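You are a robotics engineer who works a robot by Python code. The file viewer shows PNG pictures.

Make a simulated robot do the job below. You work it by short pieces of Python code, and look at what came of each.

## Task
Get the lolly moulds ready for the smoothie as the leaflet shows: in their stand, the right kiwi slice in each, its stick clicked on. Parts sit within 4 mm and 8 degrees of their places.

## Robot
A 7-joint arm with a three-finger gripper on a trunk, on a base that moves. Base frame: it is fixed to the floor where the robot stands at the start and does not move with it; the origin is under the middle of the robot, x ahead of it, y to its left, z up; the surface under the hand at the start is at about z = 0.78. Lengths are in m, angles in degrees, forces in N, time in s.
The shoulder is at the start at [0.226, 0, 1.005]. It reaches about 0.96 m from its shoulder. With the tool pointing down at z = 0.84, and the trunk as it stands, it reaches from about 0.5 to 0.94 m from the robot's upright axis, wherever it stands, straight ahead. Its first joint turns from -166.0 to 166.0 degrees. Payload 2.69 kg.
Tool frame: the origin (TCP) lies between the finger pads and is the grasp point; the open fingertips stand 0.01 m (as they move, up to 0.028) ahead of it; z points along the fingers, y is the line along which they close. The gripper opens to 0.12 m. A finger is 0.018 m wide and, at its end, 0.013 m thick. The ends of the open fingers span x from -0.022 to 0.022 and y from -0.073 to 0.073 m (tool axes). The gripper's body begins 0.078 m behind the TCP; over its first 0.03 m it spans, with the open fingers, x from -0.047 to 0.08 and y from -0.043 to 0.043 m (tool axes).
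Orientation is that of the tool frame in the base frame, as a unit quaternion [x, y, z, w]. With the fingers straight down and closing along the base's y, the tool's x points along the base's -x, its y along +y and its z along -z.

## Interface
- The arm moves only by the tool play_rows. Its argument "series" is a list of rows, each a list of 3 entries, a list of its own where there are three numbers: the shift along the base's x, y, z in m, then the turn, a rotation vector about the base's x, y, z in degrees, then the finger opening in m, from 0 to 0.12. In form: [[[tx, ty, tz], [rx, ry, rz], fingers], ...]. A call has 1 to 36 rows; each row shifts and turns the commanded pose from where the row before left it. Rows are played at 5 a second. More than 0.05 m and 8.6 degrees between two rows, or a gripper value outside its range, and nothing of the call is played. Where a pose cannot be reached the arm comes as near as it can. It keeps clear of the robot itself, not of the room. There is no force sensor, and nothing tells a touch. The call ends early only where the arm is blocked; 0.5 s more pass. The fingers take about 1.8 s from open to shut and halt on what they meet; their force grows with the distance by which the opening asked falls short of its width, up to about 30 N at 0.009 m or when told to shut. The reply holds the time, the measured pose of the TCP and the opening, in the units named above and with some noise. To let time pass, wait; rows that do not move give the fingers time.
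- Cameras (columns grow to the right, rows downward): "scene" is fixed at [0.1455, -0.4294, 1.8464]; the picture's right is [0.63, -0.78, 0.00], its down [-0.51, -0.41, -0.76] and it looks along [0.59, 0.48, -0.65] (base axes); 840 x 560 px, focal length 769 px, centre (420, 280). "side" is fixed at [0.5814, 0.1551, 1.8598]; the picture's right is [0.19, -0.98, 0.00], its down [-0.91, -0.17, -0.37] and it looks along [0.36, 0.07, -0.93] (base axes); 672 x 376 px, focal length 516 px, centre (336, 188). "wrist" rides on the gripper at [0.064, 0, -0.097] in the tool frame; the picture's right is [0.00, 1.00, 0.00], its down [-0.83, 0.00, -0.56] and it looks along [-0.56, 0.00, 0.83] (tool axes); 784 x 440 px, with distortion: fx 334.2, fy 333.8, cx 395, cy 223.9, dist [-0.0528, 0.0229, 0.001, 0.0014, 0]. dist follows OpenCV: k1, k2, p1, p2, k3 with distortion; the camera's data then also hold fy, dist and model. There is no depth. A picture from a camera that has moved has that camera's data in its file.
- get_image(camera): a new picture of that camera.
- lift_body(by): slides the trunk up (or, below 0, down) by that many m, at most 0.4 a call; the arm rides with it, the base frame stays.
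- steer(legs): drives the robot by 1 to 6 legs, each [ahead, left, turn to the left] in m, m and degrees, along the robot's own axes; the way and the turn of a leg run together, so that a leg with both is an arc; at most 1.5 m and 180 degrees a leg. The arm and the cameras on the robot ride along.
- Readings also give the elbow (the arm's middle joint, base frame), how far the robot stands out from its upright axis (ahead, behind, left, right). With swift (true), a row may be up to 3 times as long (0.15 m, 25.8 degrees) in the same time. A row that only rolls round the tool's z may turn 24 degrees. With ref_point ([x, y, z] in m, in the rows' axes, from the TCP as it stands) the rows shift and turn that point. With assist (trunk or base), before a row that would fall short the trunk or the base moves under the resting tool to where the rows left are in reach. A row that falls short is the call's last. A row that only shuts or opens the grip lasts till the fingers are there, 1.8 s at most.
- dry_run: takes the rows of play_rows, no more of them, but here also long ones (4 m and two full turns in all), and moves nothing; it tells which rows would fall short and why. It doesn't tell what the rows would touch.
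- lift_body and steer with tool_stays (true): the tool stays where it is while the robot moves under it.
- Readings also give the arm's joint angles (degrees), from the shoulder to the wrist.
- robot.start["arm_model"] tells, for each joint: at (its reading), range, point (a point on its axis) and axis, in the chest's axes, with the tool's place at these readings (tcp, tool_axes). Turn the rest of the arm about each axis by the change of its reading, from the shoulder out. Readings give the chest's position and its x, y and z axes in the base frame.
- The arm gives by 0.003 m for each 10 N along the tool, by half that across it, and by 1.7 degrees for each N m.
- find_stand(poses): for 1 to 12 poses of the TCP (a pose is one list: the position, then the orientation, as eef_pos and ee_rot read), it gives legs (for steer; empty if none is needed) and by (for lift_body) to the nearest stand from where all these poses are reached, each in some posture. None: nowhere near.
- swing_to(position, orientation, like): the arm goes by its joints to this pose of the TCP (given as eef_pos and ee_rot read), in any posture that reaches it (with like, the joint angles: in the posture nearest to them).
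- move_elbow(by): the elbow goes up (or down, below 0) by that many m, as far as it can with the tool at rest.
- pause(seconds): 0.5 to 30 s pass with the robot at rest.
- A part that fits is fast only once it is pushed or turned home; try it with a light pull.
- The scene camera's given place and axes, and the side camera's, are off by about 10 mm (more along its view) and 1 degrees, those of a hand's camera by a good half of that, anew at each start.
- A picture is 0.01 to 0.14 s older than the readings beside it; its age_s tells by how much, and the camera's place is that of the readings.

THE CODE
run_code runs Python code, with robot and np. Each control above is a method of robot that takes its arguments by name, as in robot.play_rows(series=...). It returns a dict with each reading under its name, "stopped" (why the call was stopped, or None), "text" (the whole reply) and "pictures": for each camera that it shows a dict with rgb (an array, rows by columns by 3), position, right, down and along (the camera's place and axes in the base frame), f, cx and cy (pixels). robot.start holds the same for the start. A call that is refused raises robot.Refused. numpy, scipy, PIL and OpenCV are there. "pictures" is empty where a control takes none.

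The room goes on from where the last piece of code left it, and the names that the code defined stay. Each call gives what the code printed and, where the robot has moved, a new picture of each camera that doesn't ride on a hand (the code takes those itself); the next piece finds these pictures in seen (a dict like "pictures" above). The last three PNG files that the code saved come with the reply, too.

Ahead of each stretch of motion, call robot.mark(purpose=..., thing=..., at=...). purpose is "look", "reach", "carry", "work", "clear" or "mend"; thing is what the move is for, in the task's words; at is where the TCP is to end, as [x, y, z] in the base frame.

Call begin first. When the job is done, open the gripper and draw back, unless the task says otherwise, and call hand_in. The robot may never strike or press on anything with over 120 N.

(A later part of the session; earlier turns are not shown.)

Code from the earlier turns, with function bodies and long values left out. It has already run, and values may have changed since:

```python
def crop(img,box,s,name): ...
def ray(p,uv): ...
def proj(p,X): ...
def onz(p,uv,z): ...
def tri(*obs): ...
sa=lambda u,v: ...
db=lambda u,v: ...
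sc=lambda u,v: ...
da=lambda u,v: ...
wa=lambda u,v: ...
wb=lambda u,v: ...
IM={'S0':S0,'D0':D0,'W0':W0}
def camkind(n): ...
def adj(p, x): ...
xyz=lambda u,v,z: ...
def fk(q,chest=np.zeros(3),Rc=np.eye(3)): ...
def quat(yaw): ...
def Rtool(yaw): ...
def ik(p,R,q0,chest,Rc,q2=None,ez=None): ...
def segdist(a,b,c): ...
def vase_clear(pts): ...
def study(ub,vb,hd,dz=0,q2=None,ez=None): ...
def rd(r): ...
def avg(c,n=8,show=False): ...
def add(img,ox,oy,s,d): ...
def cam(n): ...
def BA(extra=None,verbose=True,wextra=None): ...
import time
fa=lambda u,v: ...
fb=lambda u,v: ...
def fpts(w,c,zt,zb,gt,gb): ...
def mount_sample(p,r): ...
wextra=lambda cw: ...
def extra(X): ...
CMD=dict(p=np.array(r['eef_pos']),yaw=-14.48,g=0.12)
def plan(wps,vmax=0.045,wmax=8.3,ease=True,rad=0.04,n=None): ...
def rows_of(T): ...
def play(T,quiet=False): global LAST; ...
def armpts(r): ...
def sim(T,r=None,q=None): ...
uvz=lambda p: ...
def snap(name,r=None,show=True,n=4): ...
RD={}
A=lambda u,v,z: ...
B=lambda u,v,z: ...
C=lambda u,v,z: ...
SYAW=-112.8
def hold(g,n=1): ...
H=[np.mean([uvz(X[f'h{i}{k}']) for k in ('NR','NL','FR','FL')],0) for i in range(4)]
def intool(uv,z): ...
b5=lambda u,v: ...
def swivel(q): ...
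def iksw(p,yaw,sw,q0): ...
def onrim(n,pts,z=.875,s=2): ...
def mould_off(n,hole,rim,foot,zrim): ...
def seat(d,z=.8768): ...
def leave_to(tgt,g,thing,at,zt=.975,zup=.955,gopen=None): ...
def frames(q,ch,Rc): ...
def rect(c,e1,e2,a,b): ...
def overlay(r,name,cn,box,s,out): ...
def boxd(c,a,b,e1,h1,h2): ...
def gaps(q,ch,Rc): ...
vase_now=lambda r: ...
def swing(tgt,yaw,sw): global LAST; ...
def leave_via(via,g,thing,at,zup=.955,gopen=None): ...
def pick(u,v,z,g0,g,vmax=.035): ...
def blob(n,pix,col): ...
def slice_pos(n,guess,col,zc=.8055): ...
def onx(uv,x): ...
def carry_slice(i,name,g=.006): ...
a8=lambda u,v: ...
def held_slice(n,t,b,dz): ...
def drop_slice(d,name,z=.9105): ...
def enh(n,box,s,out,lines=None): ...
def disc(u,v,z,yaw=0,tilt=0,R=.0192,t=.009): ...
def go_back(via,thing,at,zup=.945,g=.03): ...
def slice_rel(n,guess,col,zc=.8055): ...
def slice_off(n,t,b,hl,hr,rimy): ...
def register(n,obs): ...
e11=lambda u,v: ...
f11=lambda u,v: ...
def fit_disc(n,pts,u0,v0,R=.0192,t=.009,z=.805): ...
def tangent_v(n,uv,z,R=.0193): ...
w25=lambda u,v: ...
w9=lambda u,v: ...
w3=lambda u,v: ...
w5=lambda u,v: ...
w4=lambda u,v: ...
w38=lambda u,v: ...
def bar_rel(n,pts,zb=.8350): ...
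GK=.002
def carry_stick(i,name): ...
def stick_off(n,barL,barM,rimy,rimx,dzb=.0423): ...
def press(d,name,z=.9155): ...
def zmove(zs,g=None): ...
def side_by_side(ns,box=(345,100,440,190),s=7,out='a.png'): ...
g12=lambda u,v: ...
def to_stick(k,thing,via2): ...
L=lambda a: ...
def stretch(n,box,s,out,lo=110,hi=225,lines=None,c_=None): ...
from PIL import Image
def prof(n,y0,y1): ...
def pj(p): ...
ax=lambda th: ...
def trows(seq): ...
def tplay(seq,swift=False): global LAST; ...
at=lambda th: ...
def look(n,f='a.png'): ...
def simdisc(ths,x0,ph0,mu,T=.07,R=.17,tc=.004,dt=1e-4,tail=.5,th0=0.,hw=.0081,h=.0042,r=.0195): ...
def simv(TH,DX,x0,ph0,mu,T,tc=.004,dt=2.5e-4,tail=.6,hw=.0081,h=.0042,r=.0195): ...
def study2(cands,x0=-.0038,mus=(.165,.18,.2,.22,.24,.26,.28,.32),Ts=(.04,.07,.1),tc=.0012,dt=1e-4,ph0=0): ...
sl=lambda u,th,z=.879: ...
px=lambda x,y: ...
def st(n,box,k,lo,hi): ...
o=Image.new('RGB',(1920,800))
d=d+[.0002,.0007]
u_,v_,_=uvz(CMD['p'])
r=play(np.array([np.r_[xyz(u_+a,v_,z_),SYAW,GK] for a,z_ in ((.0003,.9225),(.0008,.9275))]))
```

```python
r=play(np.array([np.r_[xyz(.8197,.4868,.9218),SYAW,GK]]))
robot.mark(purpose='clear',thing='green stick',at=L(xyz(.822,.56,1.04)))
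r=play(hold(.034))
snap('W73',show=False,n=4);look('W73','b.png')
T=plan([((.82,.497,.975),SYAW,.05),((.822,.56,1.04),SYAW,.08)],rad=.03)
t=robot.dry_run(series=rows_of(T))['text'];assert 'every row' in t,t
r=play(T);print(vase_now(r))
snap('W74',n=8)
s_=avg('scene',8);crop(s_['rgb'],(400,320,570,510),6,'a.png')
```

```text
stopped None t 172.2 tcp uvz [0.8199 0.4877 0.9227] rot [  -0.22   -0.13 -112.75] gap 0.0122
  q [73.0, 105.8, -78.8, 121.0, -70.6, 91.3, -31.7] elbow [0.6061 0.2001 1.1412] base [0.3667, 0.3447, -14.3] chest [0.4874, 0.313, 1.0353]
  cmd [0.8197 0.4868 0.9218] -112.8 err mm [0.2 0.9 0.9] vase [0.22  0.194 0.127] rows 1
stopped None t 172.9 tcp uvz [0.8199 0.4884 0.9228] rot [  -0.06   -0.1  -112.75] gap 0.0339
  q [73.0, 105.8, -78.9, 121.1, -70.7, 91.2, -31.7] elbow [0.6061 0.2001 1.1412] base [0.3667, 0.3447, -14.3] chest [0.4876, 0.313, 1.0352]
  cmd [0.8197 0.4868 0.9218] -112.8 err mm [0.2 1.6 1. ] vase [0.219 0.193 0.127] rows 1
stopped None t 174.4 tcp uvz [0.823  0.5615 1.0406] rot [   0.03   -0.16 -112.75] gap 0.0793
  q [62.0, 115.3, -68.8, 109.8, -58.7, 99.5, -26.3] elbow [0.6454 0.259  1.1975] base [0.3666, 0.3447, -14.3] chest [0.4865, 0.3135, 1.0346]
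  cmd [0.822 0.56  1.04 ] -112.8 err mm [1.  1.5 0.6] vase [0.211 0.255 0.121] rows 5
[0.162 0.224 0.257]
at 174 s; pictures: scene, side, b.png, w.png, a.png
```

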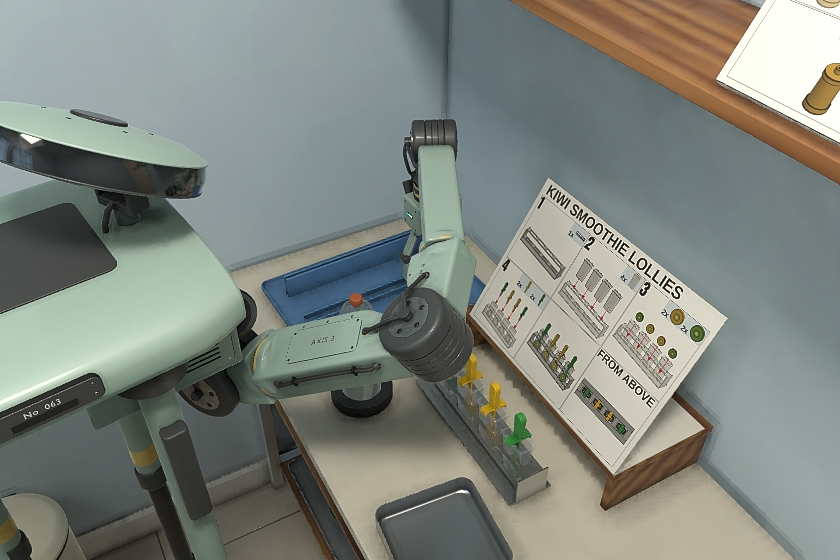

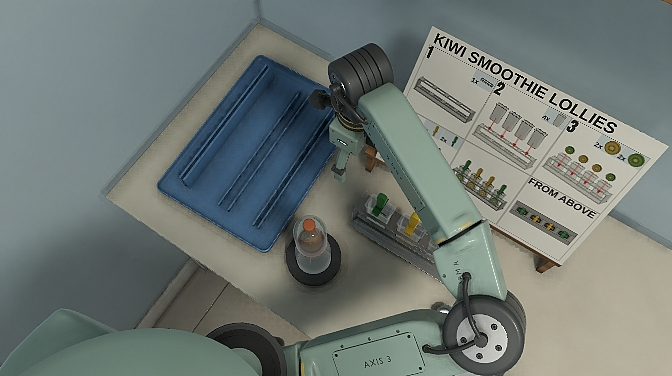

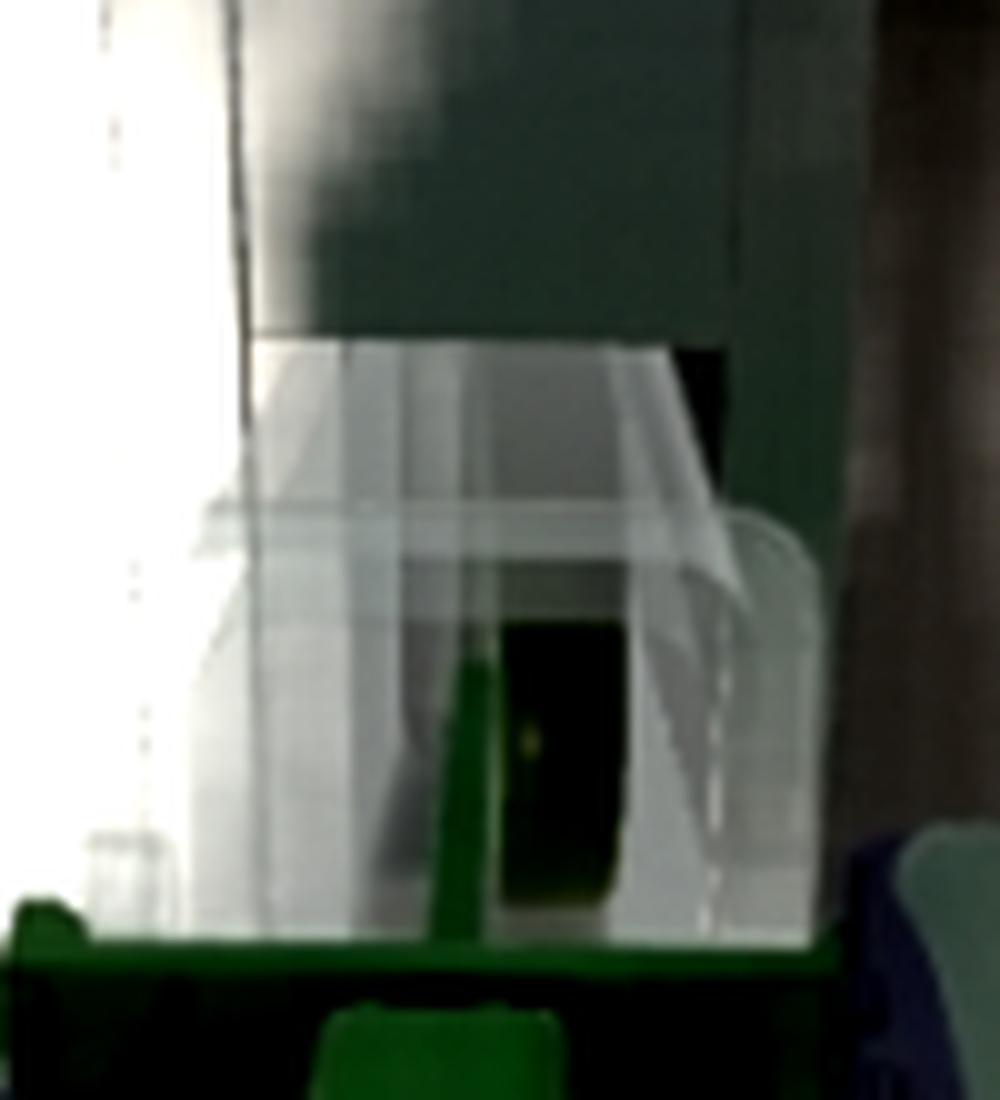

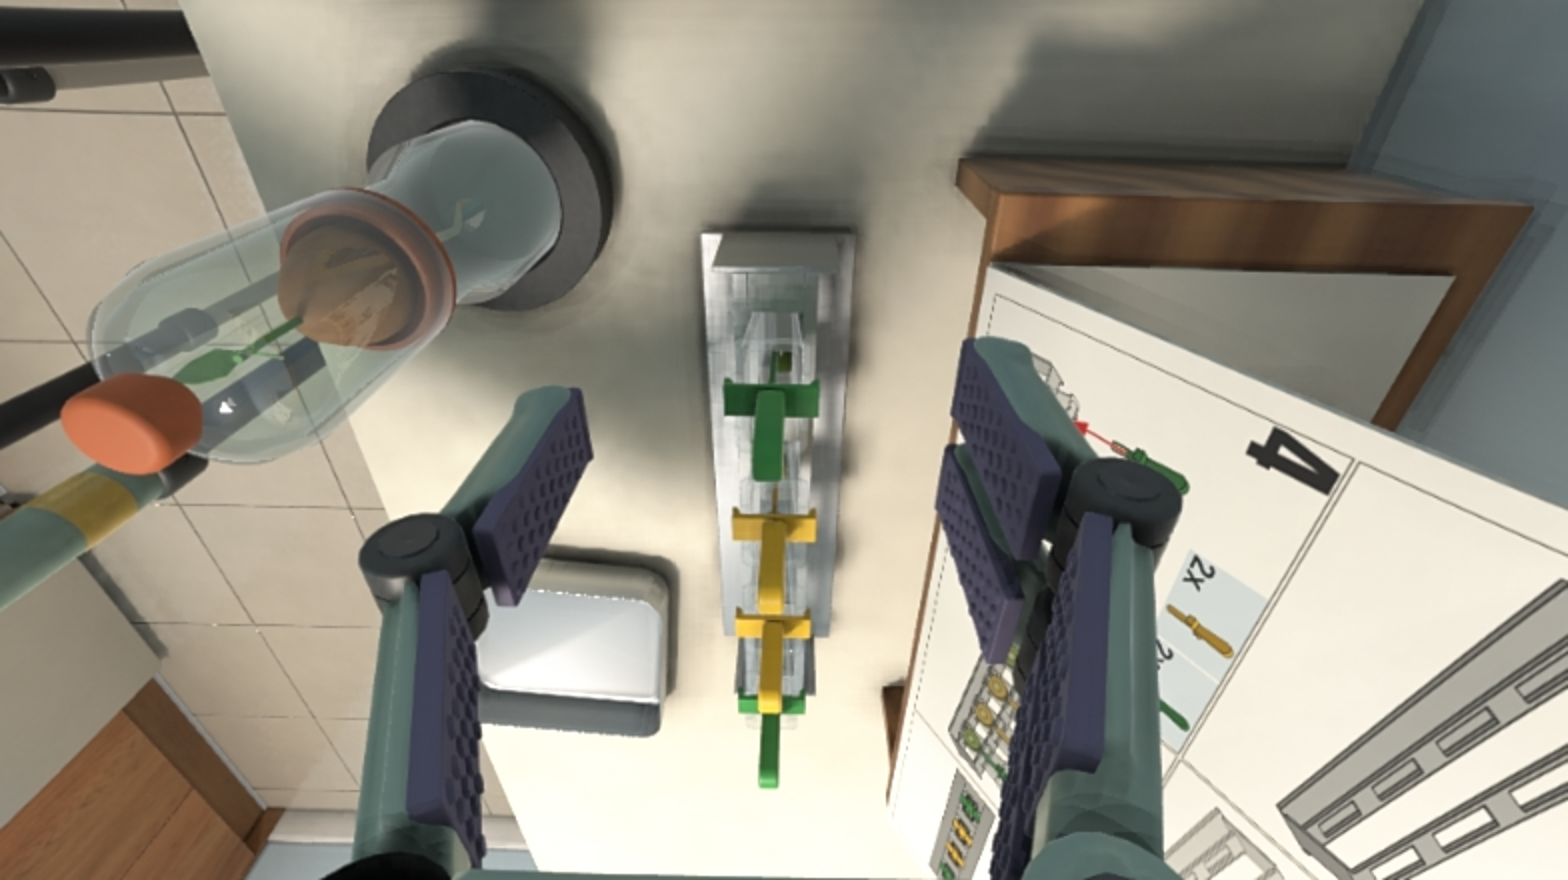

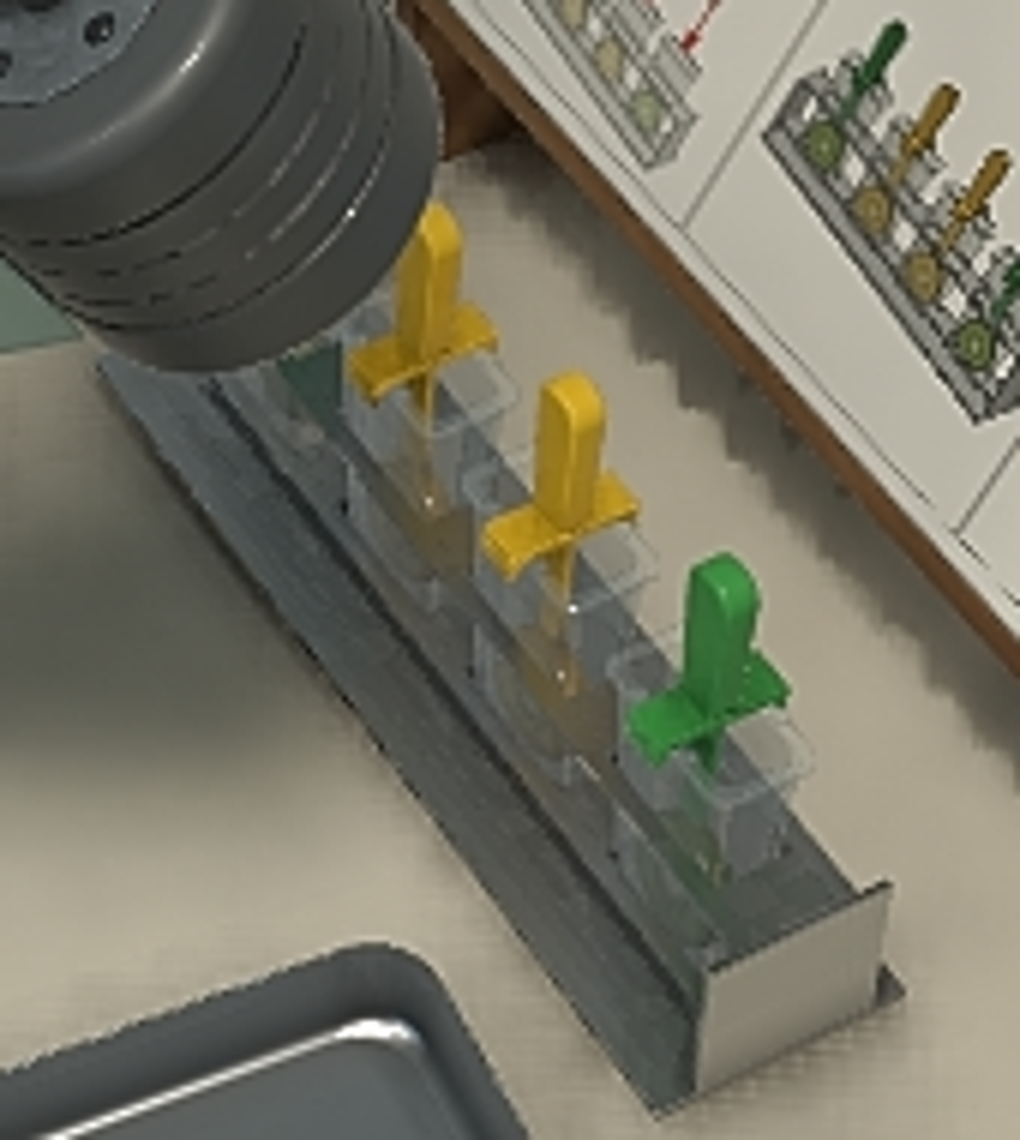

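```python
crop(IM['W74']['rgb'],(335,105,435,405),4,'a.png')
c_=cam('W74')
bars={0:((724,384),(819,387),(726,413),(818,416)),1:((733,516),(816,519),(734,539),(815,541)),2:((736,617),(811,619),(737,636),(810,638)),3:((739,697),(805,699),(740,711),(804,713))}
for i,b in bars.items():
    P_=np.array([uvz(onz(c_,(x/2-.5,y/2-.5),.8795)) for x,y in b]);print(i,P_.mean(0).round(4),'hole',H[i],'d mm',((P_.mean(0)[:2]-H[i][:2])*1000).round(1))
now=avg('scene',8)['rgb'];first=IM['S0']['rgb']
o=Image.new('RGB',(1600,780));o.paste(Image.fromarray(first[170:560,240:640]).resize((800,780)),(0,0));o.paste(Image.fromarray(now[170:560,240:640]).resize((800,780)),(800,0));o.save('b.png')
```

```text
0 [0.8222 0.4889 0.8795] hole [0.8219 0.4885 0.8399] d mm [0.4 0.4]
1 [0.8239 0.4126 0.8795] hole [0.8226 0.4147 0.8398] d mm [ 1.4 -2.1]
2 [0.8238 0.3373 0.8795] hole [0.8226 0.3408 0.8398] d mm [ 1.2 -3.5]
3 [0.8231 0.2633 0.8795] hole [0.8227 0.2671 0.8398] d mm [ 0.3 -3.8]
at 174 s; pictures: a.png, b.png
```

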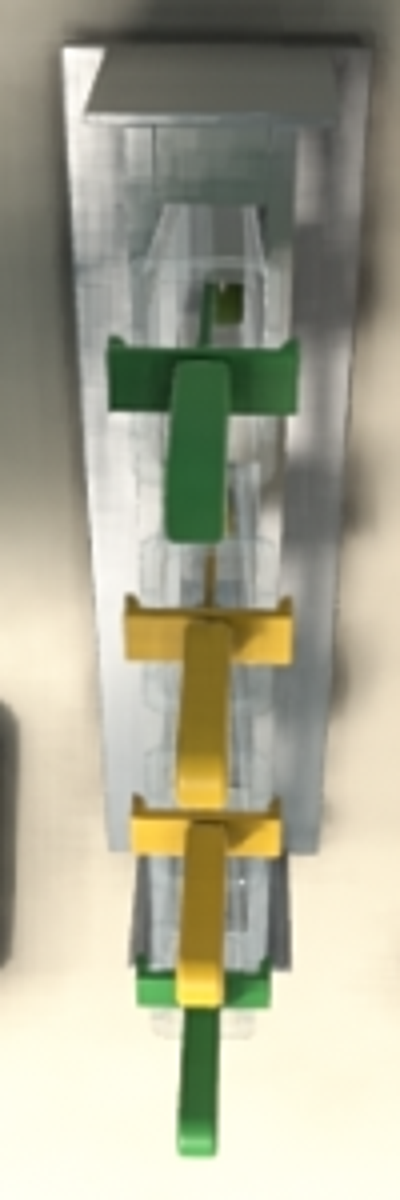

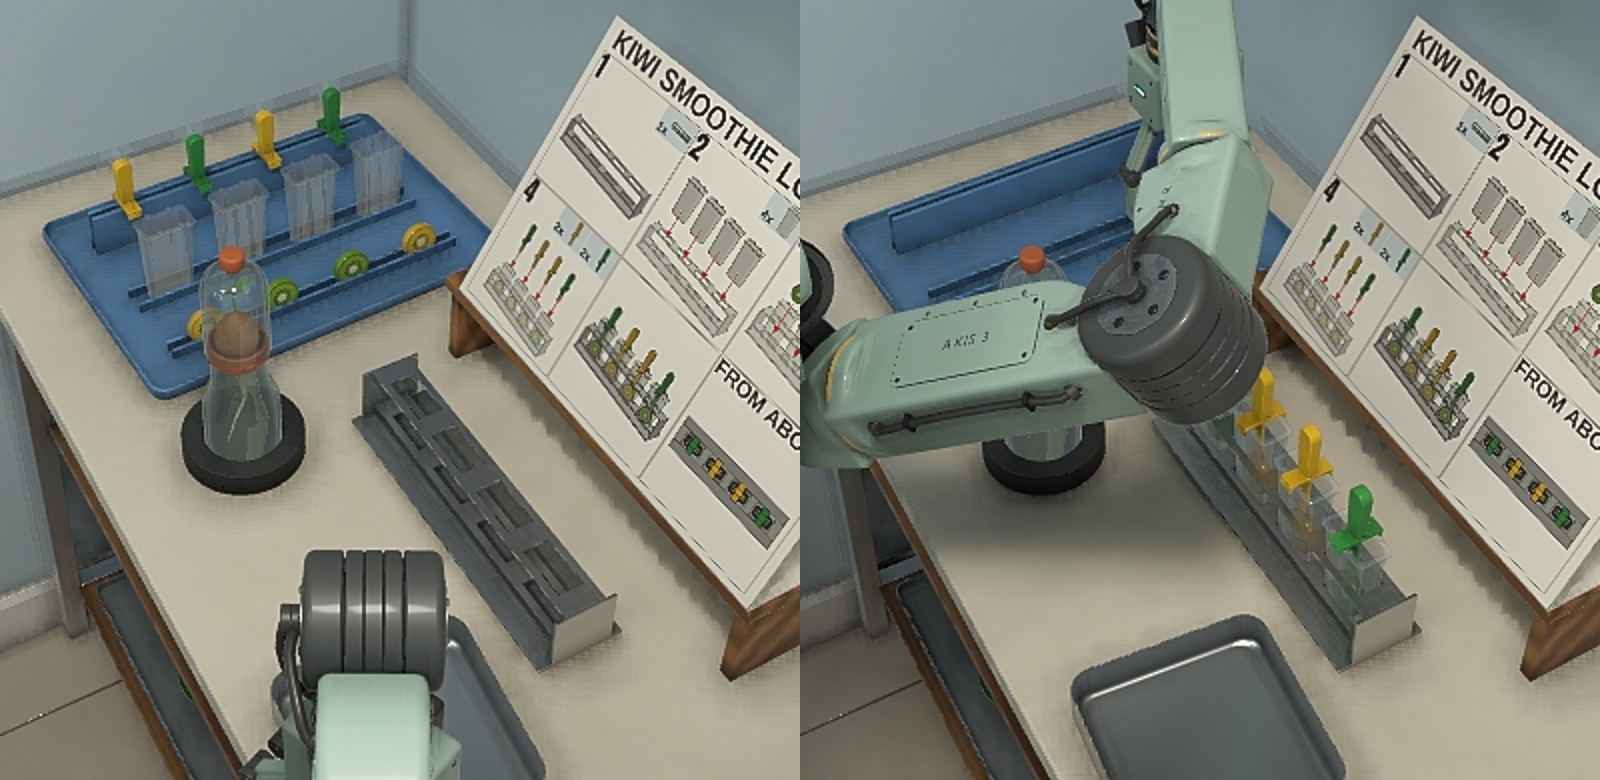

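```python
def rows_v(n,hole,rim,bar):
    c_=cam(n);f=lambda y,z:uvz(onz(c_,(388,y),z))[1]
    h=f(hole,.84)-.0264;m=f(rim,.874)-.0300;b=f(bar,.8795)-.0078
    print(n,'hole %.4f  rim-hole %.1f  bar-hole %.1f  bar-rim %.1f'%(h,(m-h)*1e3,(b-h)*1e3,(b-m)*1e3))
rows_v('W61',115.5,131.7,182.5);rows_v('W67',113.7,131.2,179.2);rows_v('W73',113.5,130.2,176.7)
o=Image.new('RGB',(1800,900))
for i,n in enumerate(('W41','W42','W43')):
    print(n,uvz(np.array(RD[n]['eef_pos'])),RD[n]['finger_gap'])
    o.paste(Image.fromarray(IM[n]['rgb'][80:200,350:430]).resize((600,900),Image.LANCZOS),(600*i,0))
o.save('a.png')
crop(now,(450,345,550,465),10,'b.png')
```

```text
W61 hole 0.3417  rim-hole -1.4  bar-hole -1.9  bar-rim -0.5
W67 hole 0.4152  rim-hole -2.3  bar-hole -1.6  bar-rim 0.7
W73 hole 0.4891  rim-hole -1.7  bar-hole -0.3  bar-rim 1.4
W41 [0.8206 0.2667 0.9212] 0.012
W42 [0.8203 0.2654 0.9269] 0.012
W43 [0.8207 0.2671 0.9209] 0.034
at 174 s; pictures: a.png, b.png
```

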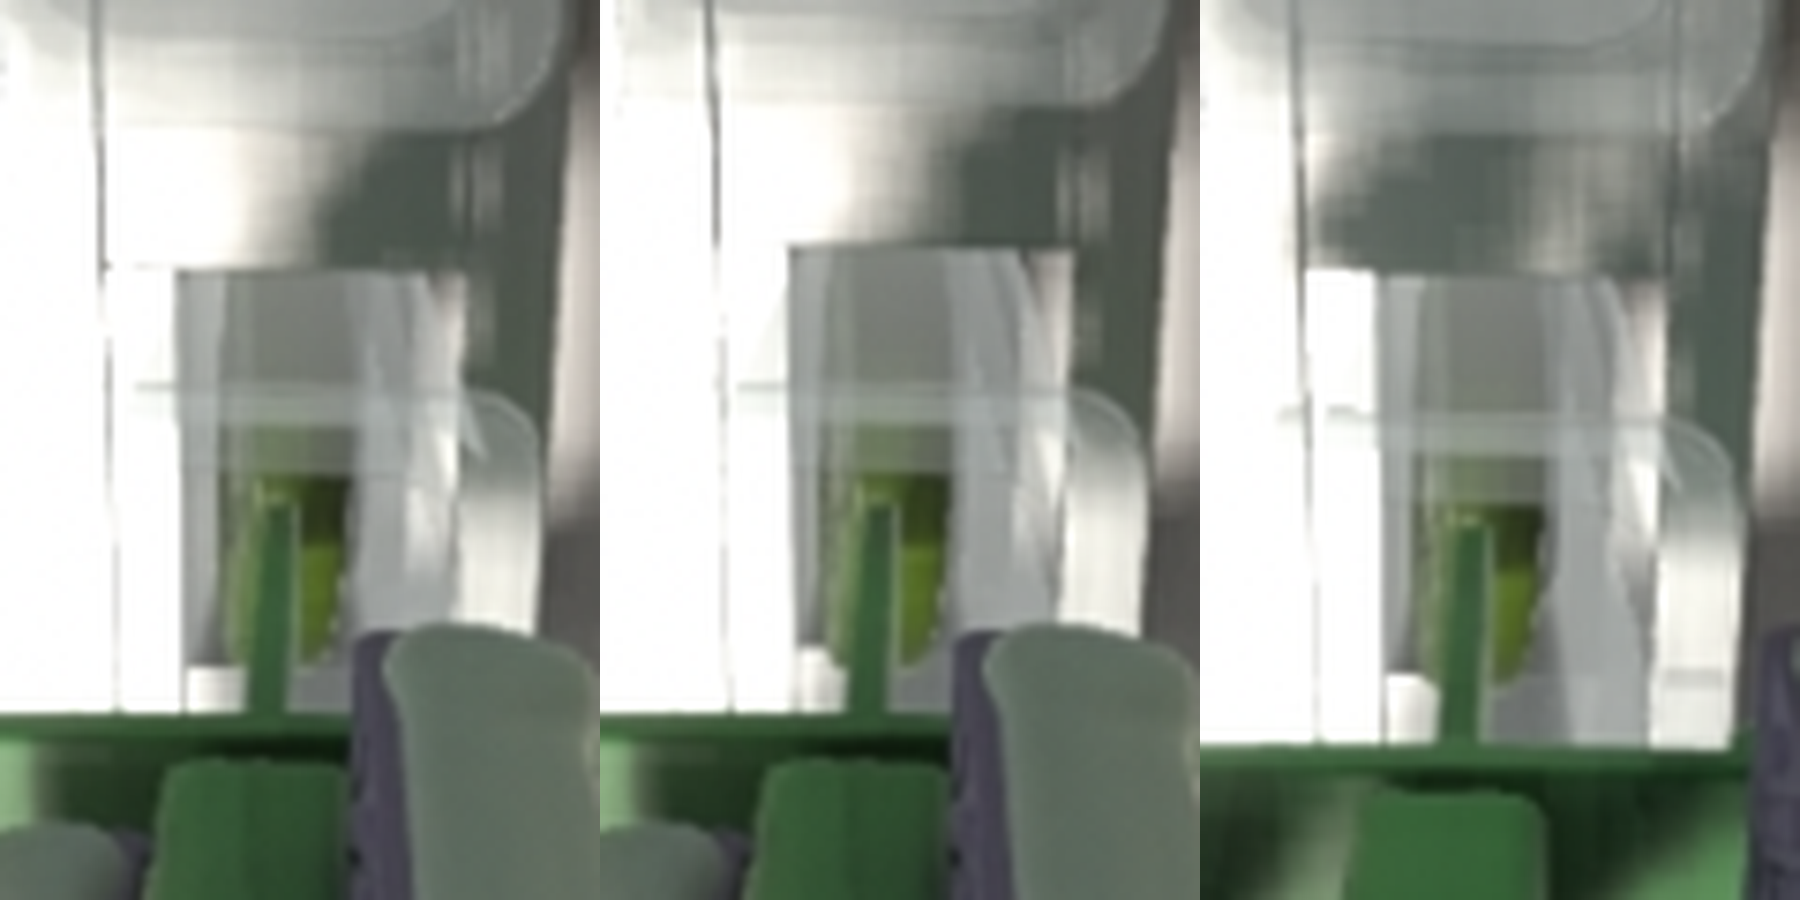

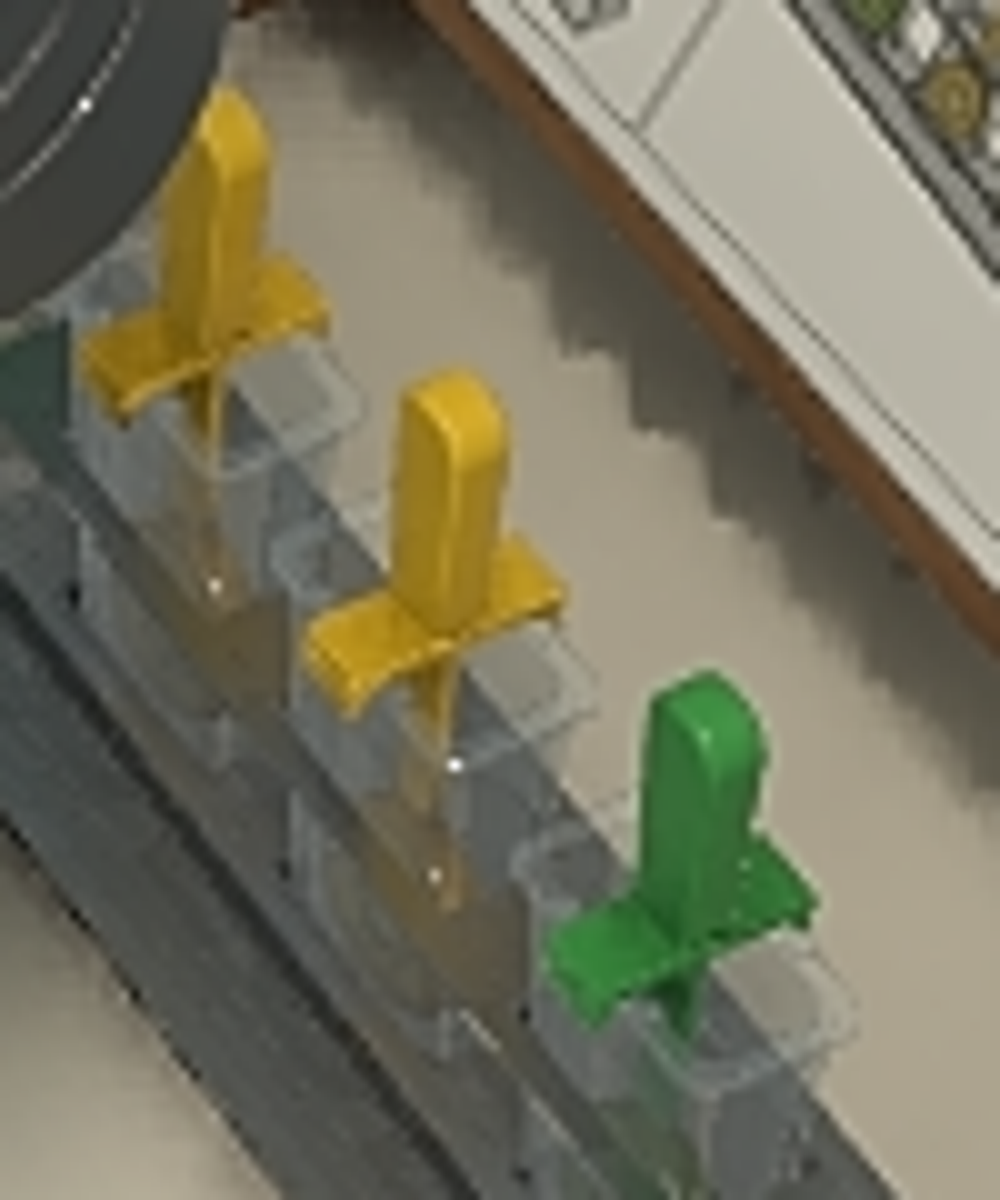

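Request:
hand_in()

```text
Handed in.
```

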